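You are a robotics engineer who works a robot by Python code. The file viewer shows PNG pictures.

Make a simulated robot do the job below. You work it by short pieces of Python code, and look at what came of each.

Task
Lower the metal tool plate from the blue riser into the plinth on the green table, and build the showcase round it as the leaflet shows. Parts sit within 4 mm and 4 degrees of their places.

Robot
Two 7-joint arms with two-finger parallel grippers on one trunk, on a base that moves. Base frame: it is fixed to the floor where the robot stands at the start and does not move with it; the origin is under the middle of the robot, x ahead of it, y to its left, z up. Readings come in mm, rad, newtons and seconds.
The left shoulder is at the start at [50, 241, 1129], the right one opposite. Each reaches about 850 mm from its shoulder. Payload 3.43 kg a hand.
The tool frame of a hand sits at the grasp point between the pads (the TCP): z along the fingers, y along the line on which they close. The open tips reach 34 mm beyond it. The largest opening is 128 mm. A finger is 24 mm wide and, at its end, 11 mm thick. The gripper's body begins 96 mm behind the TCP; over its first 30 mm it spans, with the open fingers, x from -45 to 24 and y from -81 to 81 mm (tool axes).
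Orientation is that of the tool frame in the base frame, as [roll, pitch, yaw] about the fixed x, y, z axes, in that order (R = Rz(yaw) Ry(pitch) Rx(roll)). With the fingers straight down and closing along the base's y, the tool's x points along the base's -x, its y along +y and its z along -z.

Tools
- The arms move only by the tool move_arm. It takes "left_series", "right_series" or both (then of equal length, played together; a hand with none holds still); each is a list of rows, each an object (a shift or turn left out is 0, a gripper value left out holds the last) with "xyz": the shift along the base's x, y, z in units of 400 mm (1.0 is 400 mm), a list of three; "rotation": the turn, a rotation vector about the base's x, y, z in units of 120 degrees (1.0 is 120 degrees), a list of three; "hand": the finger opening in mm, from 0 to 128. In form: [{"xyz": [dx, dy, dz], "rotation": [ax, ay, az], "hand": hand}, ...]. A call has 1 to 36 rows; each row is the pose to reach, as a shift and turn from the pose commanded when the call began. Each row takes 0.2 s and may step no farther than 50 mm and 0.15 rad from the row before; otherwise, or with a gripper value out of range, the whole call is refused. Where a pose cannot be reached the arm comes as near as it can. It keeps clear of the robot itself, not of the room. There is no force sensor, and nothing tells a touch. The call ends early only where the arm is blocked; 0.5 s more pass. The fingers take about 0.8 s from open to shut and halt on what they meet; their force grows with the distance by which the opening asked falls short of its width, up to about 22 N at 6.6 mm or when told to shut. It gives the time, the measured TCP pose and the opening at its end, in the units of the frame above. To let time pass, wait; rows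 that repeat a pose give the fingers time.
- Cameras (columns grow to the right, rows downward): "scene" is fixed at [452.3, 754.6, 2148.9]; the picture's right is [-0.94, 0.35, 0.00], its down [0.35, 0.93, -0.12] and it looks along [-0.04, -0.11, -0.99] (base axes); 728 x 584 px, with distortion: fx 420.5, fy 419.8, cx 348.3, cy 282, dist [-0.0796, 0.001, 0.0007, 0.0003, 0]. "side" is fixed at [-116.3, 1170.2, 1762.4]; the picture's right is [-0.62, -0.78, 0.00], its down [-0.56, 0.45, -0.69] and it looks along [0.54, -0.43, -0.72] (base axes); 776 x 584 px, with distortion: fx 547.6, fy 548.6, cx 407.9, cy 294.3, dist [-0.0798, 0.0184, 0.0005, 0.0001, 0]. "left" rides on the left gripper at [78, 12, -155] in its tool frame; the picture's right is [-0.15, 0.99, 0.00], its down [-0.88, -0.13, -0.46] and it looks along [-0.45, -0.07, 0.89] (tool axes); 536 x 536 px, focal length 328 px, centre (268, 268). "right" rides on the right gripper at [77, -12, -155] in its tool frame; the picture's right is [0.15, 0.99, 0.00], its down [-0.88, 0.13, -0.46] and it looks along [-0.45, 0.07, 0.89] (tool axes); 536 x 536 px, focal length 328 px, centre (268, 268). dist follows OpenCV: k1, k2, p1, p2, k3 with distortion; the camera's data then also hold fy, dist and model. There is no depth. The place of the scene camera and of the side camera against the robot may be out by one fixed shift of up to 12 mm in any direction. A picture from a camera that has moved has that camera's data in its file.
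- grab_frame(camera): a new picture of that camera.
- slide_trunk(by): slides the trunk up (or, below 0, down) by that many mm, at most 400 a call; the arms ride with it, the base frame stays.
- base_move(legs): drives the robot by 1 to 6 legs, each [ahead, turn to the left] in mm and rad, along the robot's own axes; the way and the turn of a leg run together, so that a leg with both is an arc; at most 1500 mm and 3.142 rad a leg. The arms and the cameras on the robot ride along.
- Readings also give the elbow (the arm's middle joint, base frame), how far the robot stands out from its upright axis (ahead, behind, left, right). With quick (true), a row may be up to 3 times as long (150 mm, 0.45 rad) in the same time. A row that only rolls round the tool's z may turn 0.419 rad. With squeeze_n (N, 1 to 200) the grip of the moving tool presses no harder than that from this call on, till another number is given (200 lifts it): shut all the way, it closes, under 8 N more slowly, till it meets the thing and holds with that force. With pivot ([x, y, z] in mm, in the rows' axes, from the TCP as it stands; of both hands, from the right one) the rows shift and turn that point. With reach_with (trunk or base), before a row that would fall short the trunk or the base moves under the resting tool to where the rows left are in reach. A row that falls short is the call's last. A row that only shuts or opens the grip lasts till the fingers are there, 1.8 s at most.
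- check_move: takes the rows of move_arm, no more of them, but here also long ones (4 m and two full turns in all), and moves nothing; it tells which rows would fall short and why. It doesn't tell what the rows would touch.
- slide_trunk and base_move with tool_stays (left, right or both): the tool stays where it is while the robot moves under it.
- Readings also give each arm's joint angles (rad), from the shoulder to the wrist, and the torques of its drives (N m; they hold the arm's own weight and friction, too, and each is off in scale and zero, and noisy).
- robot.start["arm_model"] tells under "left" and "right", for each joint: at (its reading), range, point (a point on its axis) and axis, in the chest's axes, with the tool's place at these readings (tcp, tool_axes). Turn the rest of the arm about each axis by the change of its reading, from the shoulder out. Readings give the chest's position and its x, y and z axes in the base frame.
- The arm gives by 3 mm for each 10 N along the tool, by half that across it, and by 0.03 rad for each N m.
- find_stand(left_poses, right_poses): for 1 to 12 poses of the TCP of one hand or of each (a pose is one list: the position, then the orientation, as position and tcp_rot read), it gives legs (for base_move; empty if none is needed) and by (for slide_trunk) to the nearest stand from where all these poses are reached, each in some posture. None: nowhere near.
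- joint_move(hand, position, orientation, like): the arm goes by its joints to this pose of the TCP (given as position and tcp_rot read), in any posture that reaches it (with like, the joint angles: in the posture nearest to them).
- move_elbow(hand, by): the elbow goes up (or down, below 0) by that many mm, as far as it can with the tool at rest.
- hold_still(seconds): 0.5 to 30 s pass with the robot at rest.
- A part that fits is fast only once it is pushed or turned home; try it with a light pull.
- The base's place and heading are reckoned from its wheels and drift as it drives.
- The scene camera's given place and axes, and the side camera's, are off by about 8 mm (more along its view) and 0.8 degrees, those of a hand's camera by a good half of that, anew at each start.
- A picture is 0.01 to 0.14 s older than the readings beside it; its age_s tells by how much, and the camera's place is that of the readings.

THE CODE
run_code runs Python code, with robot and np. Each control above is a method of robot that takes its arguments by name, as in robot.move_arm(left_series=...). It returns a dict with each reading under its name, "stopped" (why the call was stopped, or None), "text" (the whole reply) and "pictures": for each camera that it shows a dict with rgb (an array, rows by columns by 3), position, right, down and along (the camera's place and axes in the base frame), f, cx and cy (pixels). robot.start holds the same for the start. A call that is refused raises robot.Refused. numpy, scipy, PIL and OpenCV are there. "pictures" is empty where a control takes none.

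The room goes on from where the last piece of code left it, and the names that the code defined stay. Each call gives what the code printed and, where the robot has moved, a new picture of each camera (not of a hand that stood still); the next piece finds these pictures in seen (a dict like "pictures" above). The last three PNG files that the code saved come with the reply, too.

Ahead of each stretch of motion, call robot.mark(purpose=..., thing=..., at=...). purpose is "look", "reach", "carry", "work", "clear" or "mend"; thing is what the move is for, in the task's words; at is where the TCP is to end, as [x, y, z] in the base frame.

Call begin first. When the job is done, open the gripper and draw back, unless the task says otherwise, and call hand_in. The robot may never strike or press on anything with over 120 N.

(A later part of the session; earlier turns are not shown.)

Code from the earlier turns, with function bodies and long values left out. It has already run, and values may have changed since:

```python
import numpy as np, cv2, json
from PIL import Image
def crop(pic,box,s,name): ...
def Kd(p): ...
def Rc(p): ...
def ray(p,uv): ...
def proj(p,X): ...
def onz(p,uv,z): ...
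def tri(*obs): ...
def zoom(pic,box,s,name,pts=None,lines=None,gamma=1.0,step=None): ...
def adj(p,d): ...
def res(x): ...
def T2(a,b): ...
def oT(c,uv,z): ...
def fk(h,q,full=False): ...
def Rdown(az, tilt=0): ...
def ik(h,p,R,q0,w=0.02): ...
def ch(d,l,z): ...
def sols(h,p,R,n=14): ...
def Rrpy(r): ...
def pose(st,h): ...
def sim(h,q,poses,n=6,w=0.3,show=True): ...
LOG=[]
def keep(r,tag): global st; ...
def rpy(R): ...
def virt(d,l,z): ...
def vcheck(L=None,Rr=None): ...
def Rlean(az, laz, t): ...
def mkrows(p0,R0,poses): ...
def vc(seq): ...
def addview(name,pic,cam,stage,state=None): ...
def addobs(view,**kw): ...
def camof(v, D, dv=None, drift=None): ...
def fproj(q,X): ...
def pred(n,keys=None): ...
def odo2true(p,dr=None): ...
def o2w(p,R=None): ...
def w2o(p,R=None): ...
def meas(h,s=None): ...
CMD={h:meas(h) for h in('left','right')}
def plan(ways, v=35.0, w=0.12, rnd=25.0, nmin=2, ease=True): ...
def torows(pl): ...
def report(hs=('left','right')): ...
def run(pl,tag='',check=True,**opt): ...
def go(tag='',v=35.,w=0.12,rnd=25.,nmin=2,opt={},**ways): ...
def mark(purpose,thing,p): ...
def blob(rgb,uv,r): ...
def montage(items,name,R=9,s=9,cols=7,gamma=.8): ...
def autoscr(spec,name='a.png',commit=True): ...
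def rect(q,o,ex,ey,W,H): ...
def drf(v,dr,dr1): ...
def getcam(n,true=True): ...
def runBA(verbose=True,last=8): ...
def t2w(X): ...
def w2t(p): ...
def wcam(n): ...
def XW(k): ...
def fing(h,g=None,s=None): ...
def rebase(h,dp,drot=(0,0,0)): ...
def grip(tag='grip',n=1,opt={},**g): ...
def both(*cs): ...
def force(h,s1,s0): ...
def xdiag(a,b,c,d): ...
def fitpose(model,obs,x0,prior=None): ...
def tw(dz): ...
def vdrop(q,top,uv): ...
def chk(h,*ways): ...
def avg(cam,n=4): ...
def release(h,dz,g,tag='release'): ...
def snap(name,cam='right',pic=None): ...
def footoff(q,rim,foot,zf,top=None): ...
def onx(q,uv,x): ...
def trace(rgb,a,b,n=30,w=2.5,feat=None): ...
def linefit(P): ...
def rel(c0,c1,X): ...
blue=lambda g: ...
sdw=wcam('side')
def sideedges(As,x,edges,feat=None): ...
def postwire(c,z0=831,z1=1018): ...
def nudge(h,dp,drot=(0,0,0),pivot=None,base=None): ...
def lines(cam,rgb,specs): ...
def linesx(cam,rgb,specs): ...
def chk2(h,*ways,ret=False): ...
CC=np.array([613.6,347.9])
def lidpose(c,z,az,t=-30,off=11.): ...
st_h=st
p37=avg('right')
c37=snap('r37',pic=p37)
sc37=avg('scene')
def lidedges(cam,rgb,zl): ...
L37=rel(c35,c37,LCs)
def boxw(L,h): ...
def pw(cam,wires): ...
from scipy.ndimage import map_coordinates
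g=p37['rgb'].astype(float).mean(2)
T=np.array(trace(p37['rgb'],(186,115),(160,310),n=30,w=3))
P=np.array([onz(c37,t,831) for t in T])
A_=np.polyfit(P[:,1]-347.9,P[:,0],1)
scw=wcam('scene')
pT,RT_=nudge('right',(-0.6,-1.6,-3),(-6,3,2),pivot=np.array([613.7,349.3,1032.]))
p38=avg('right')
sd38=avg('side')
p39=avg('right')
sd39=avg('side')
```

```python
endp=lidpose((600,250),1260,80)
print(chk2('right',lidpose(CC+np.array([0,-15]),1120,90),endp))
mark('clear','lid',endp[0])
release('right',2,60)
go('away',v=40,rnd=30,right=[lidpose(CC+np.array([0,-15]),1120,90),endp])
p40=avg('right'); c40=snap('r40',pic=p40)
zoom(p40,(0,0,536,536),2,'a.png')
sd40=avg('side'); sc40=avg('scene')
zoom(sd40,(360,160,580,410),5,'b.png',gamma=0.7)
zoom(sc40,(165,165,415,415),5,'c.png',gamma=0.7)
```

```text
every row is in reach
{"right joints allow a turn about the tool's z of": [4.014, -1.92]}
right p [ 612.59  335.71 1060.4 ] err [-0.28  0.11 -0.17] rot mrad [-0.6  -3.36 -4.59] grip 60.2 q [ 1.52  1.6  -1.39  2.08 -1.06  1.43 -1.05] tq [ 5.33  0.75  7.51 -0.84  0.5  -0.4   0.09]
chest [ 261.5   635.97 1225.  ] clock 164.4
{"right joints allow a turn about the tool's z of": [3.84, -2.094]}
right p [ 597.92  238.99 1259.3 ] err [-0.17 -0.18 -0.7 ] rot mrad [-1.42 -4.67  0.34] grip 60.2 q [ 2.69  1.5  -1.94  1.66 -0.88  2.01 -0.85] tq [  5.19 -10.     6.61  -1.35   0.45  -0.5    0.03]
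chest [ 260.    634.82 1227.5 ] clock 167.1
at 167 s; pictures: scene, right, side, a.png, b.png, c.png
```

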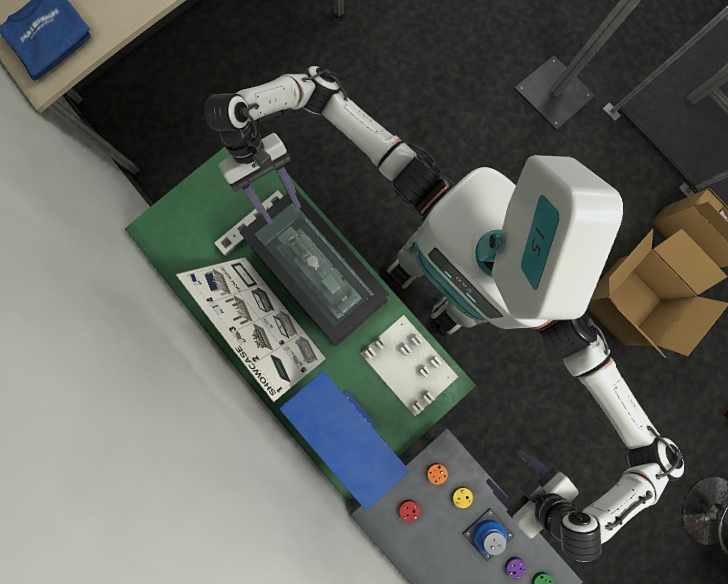

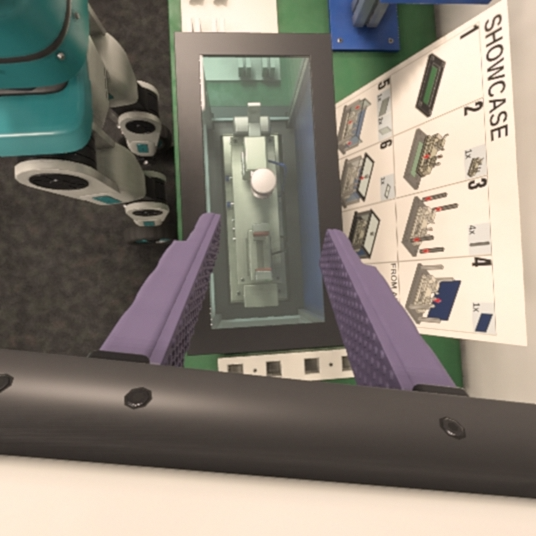

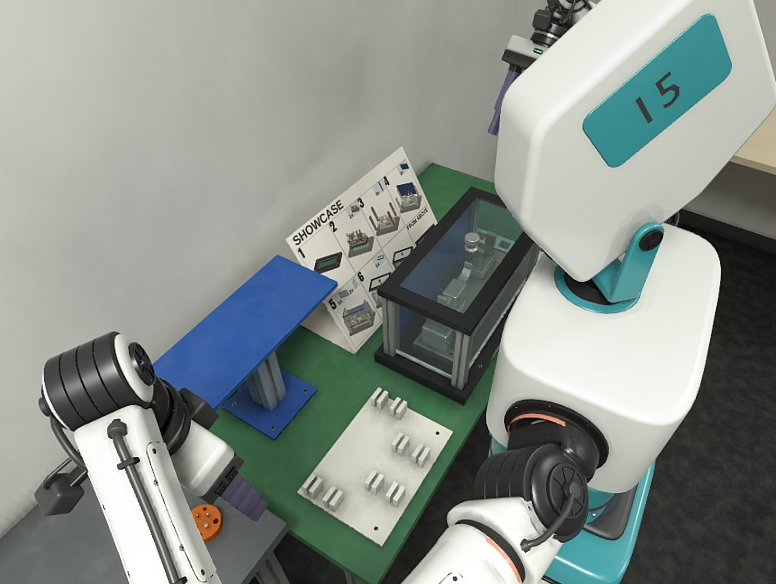

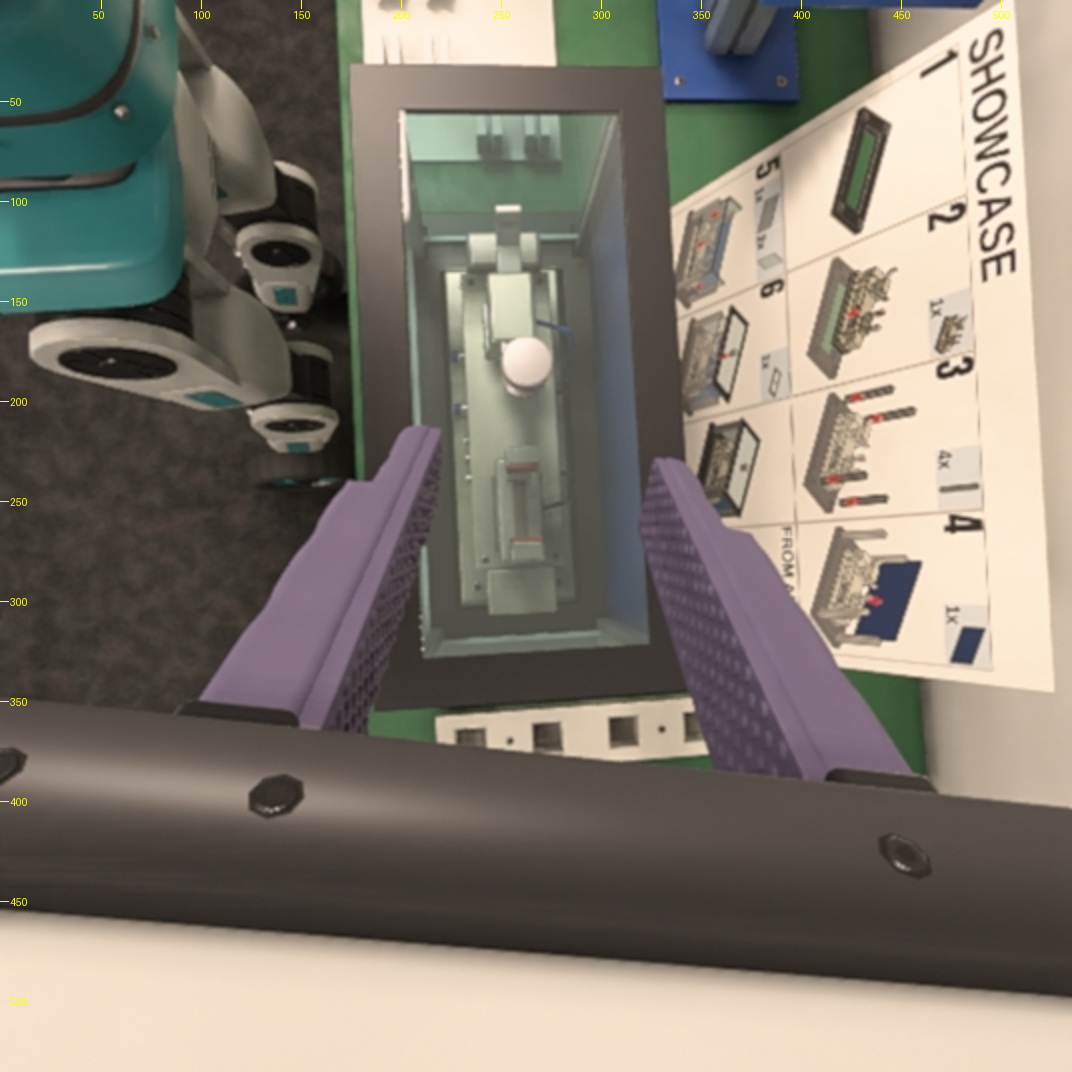

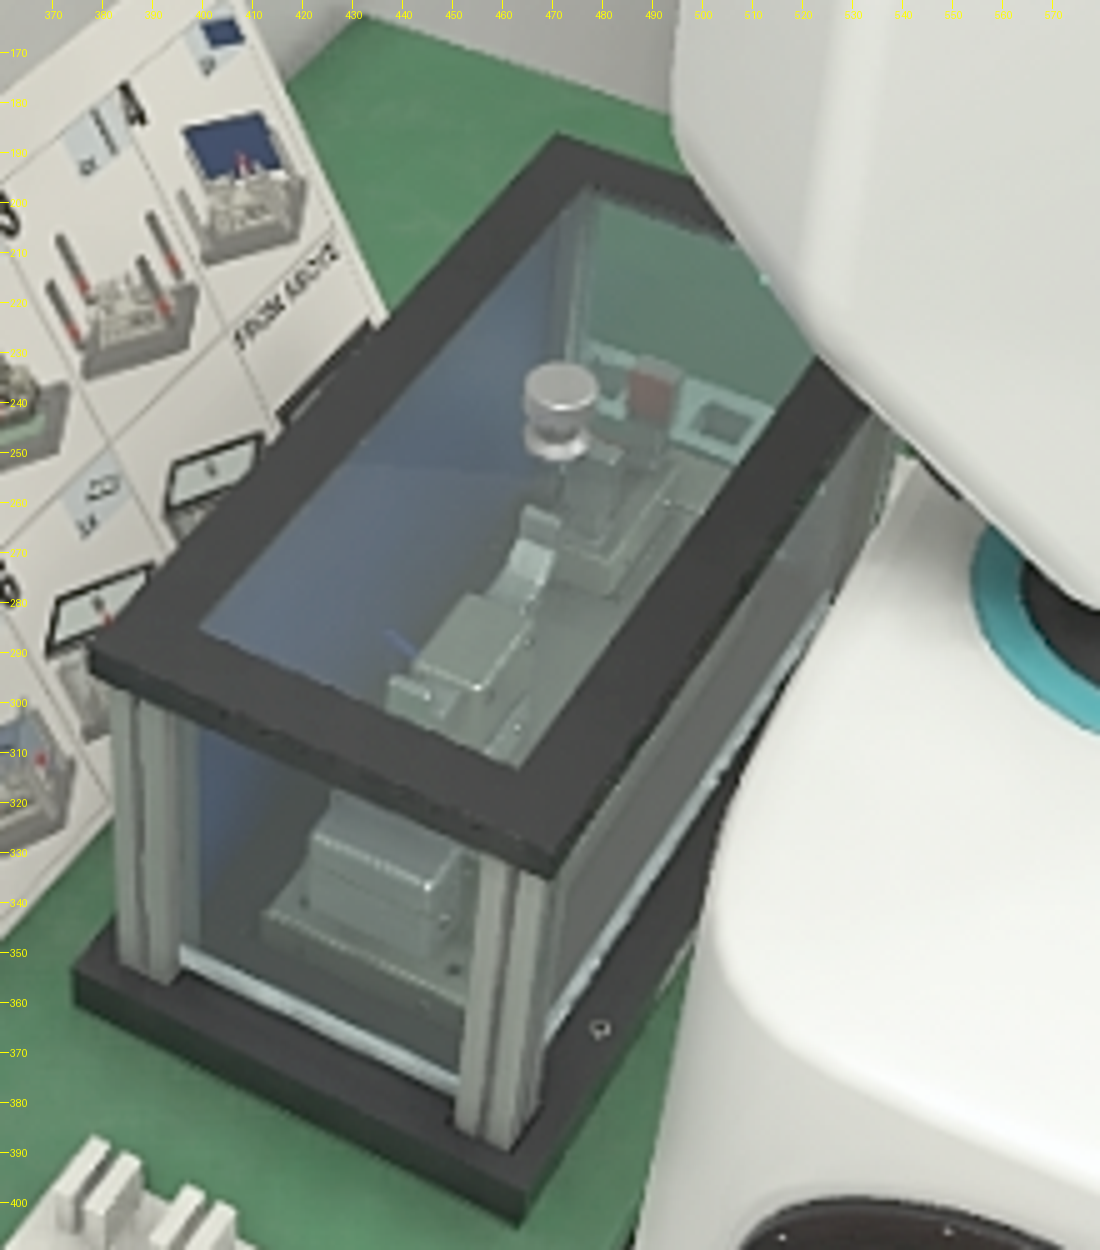

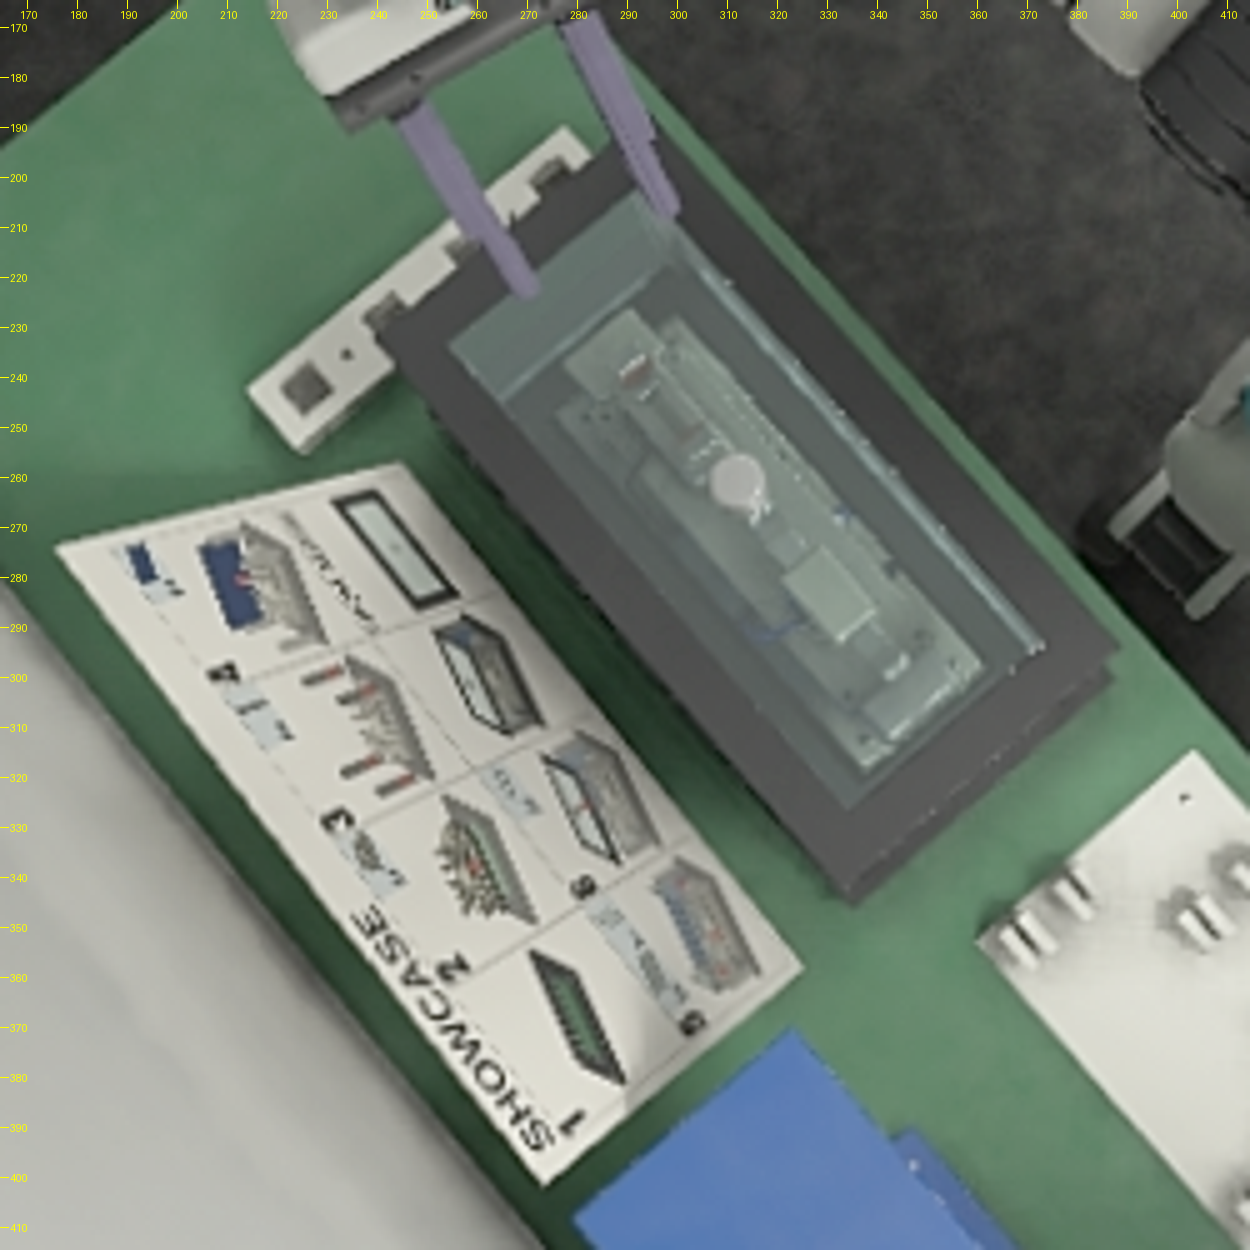

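```python
zl=1023.3
rgb=p40['rgb']
for nm,a,b,ax in [('outer front',(175.2,45),(182,225),0),('outer back',(331,110),(341,220),0),('outer left',(185,33),(275,33.5),1),('outer right',(215,352.5),(335,345.5),1)]:
    T=np.array(trace(rgb,a,b,n=30,w=3)); P=np.array([onz(c40,t,zl) for t in T])
    o_=1-ax; A_=np.polyfit(P[:,o_]-CC[o_],P[:,ax],1)
    print(nm,'slope mrad',round(A_[0]*1000,1),'pos',round(A_[1],1),'rms',round((P[:,ax]-np.polyval(A_,P[:,o_]-CC[o_])).std(),2))
print('inner corners',[onz(c40,uv,zl) for uv in [(199.5,54.5),(310,56),(324,321),(211,328.5)]])
print('knob',onz(c40,(263,180.3),zl+29.4))
print('pred',{k:v for k,v in pred('r40').items() if k.startswith(('rack','riser'))})
zoom(p40,(205,120,305,320),6,'a.png',step=10,pts=[fproj(c40,np.array([613.6+sx*28,347.9+sy*112,906.])).ravel() for sx in(-1,1) for sy in (-1,1)])
s0=robot.start['pictures']['scene']['rgb']; 
Image.fromarray(np.hstack([s0,np.clip(sc40['rgb'],0,255).astype(np.uint8)])).save('b.png')
ideal=np.array([[CC[0]+sx*99.5,CC[1]+sy*199.5,zl] for sx,sy in [(1,1),(1,-1),(-1,-1),(-1,1)]])
zoom(sd40,(365,175,545,400),5,'c.png',gamma=0.6,lines=pw(sdw,boxw(ideal,16)),step=10)
```

```text
outer front slope mrad 10.2 pos 511.6 rms 0.59
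outer back slope mrad -9.4 pos 710.5 rms 0.39
outer left slope mrad -6.8 pos 545.6 rms 0.22
outer right slope mrad -24.5 pos 145.1 rms 0.73
inner corners [array([ 543.02,  516.44, 1023.3 ]), array([ 682.41,  514.72, 1023.3 ]), array([ 679.76,  177.71, 1023.3 ]), array([ 541.35,  177.52, 1023.3 ])]
knob [ 611.29  346.71 1052.7 ]
pred {'rackS1': array([256. , 369.5]), 'rackS2': array([331.8, 363.7]), 'riserS1': array([341.1,  38.7])}
at 167 s; pictures: a.png, b.png, c.png
```

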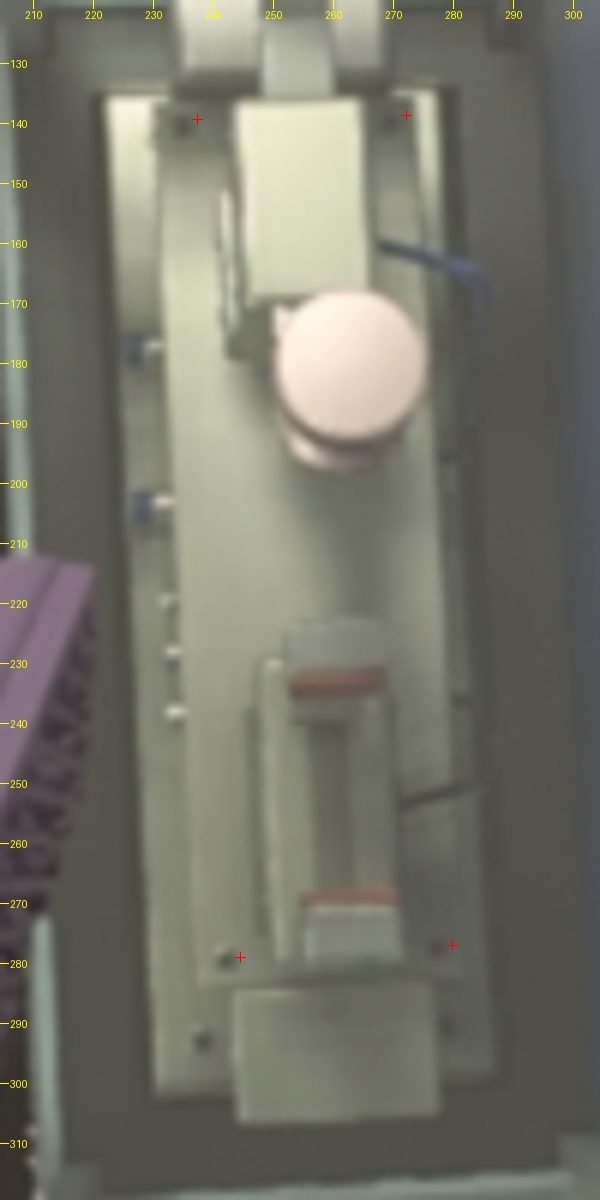

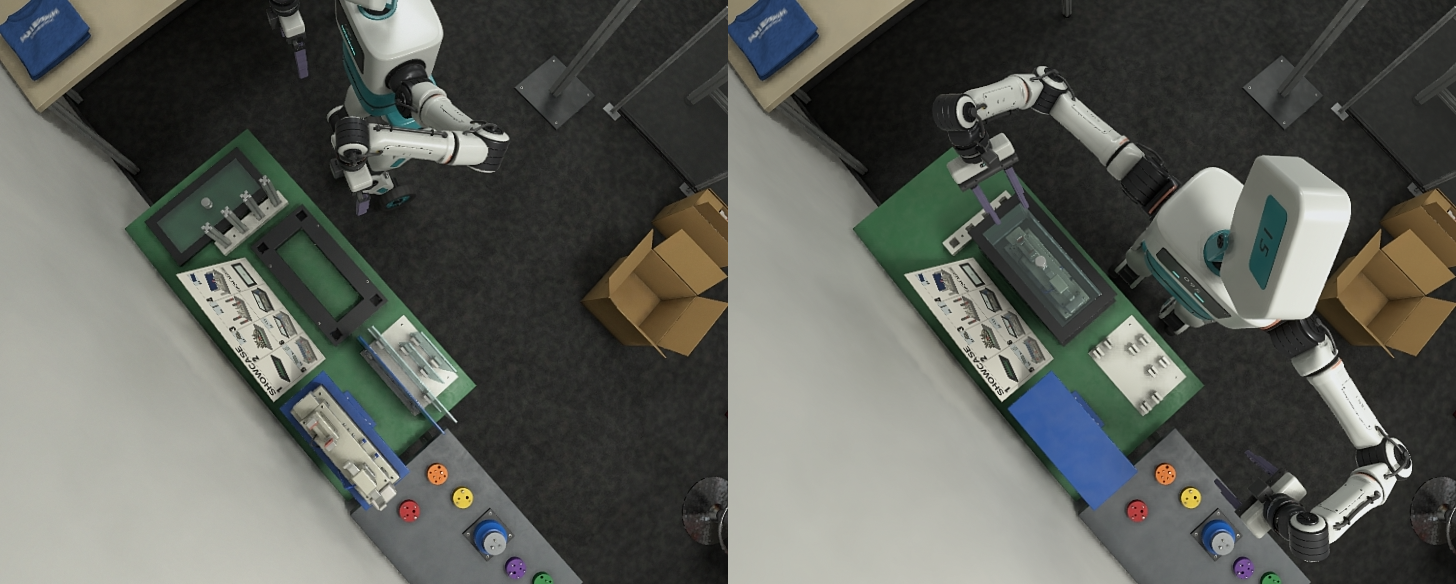

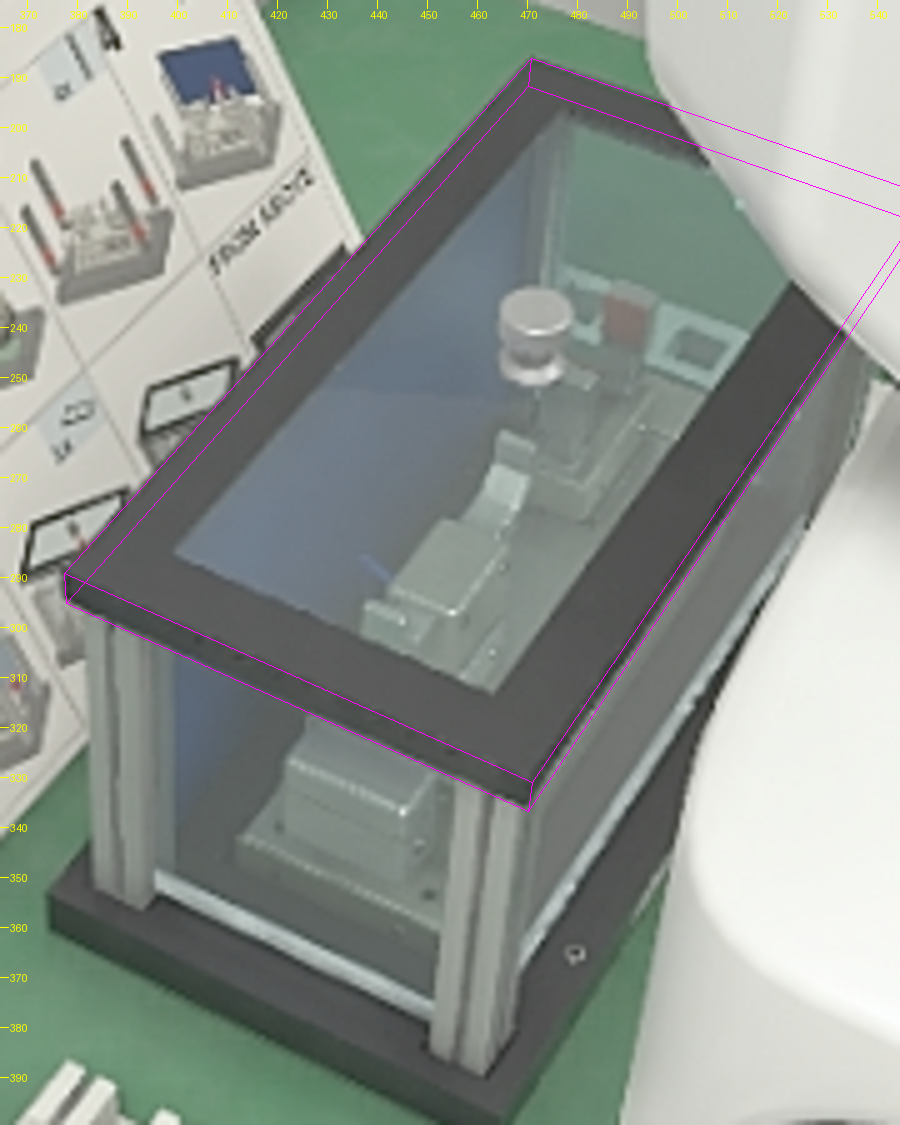

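```python
addobs('r40',rackS1=(254.6,370.3),rackS2=(330.3,364.4),riserS1=(339.2,40.3))
runBA(verbose=False)
c40=wcam('r40')
inner=np.array([[CC[0]+sx*69.5,CC[1]+sy*169.5,zl] for sx,sy in [(1,1),(1,-1),(-1,-1),(-1,1),(1,1)]])
zoom(p40,(160,20,370,200),6,'a.png',gamma=0.7,step=10,lines=pw(c40,[np.vstack([ideal,ideal[:1]]),inner]))
zoom(p40,(160,190,370,380),6,'b.png',gamma=0.7,step=10,lines=pw(c40,[np.vstack([ideal,ideal[:1]]),inner]))
print('knob',onz(c40,(263,180.3),zl+29.4),CC)
S_=np.array([onz(c40,uv,906) for uv in [(234.6,140.3),(269.5,139.6),(242,279.5),(277.3,277.3)]]); print(S_,S_.mean(0))
```

```text
knob [ 613.18  347.59 1052.7 ] [613.6 347.9]
[[583.3  459.86 906.  ]
 [639.56 459.97 906.  ]
 [583.71 236.45 906.  ]
 [639.75 236.93 906.  ]] [611.58 348.3  906.  ]
at 167 s; pictures: a.png, b.png
```

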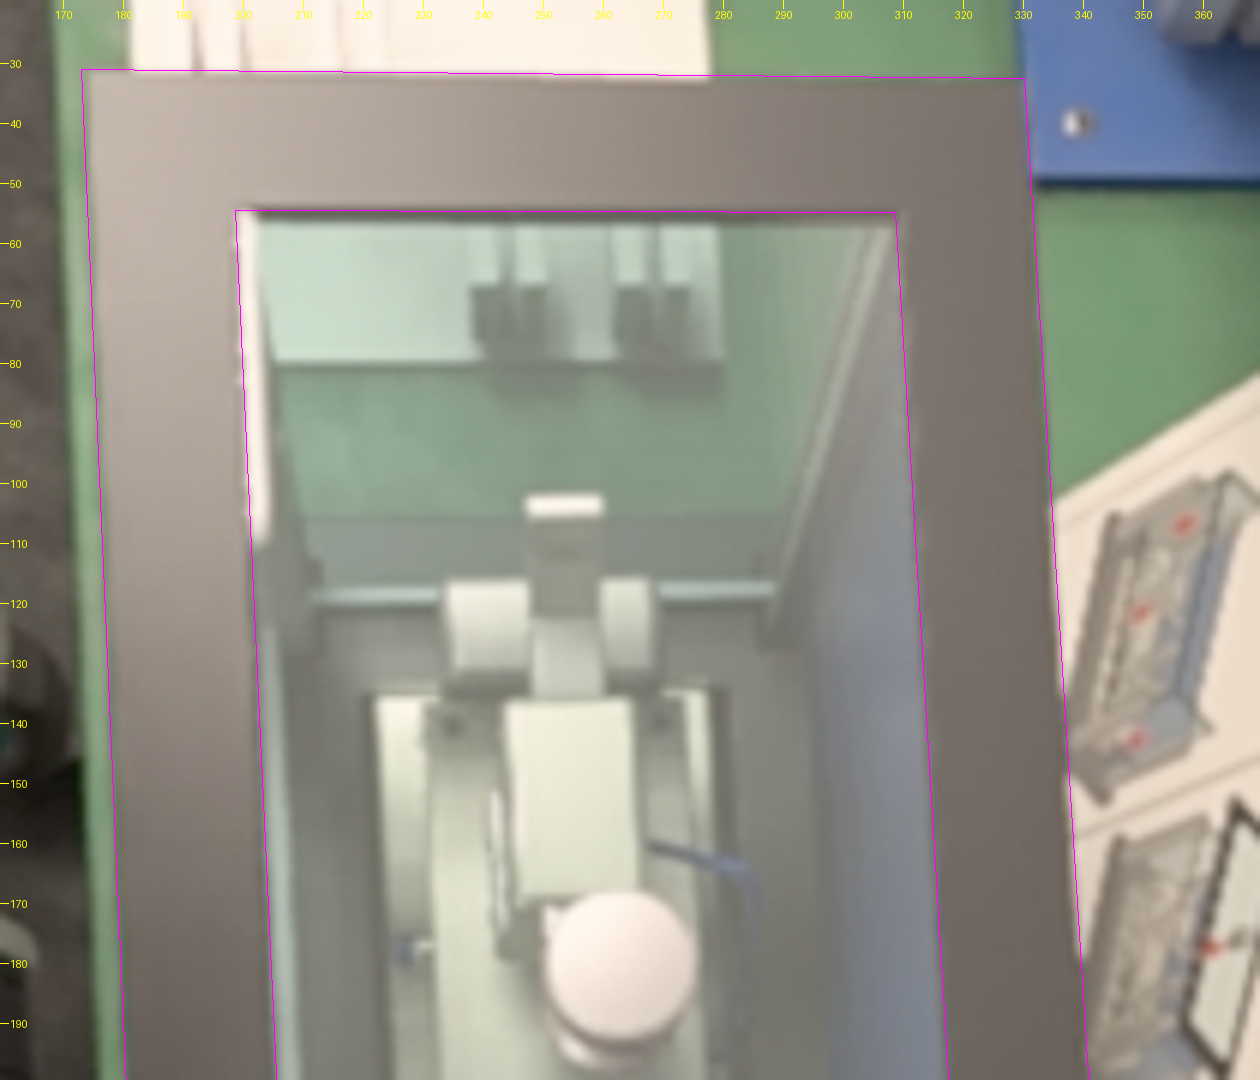

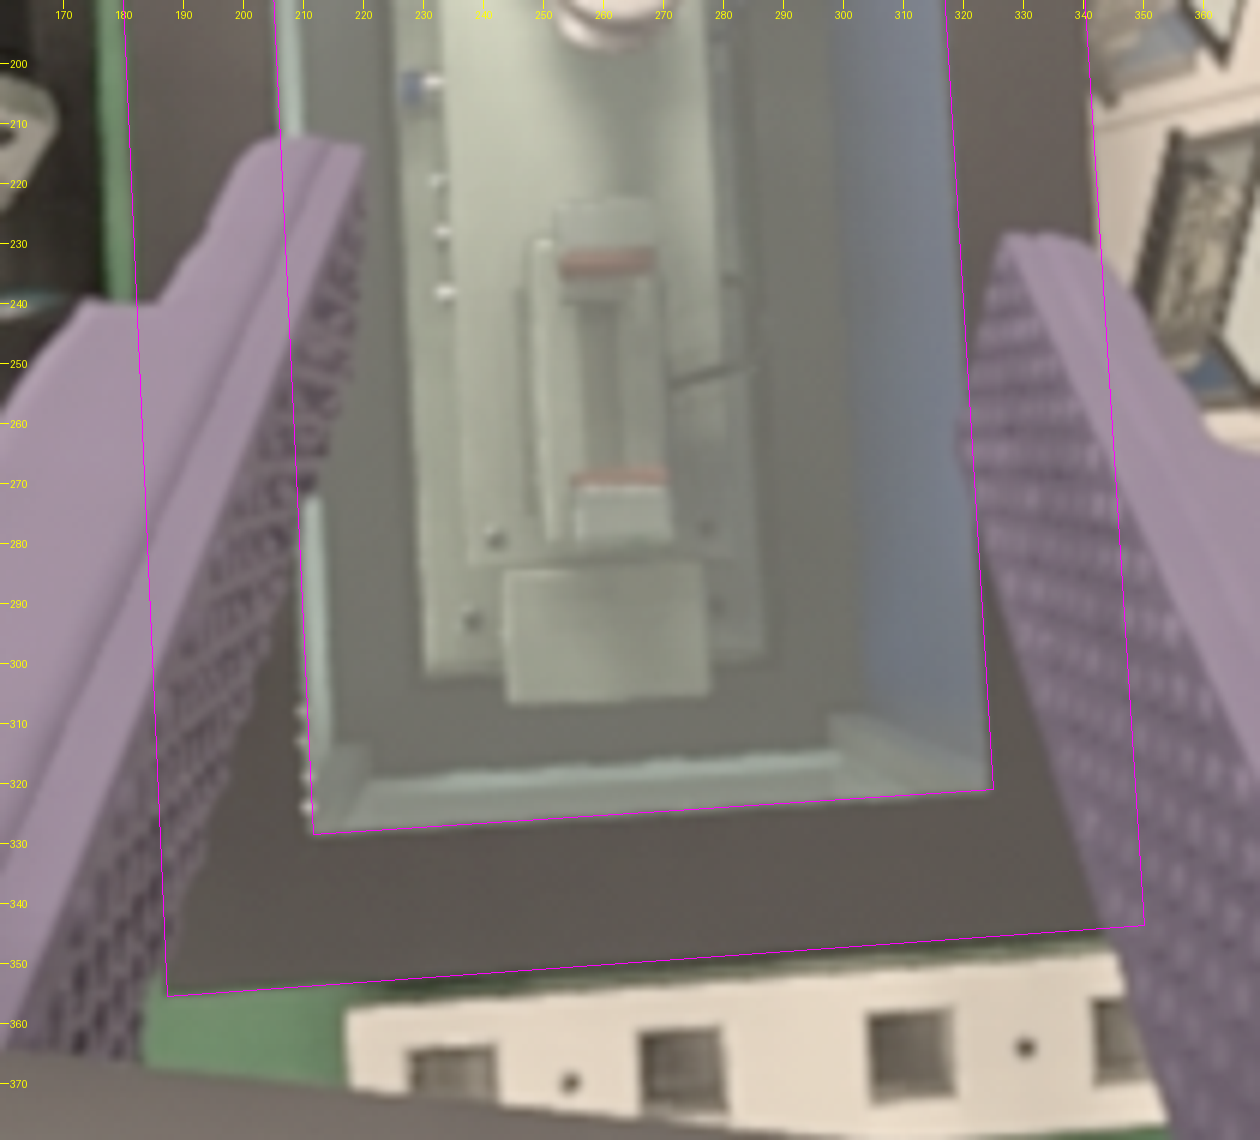

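Request:
hand_in()

```text
Handed in.
```

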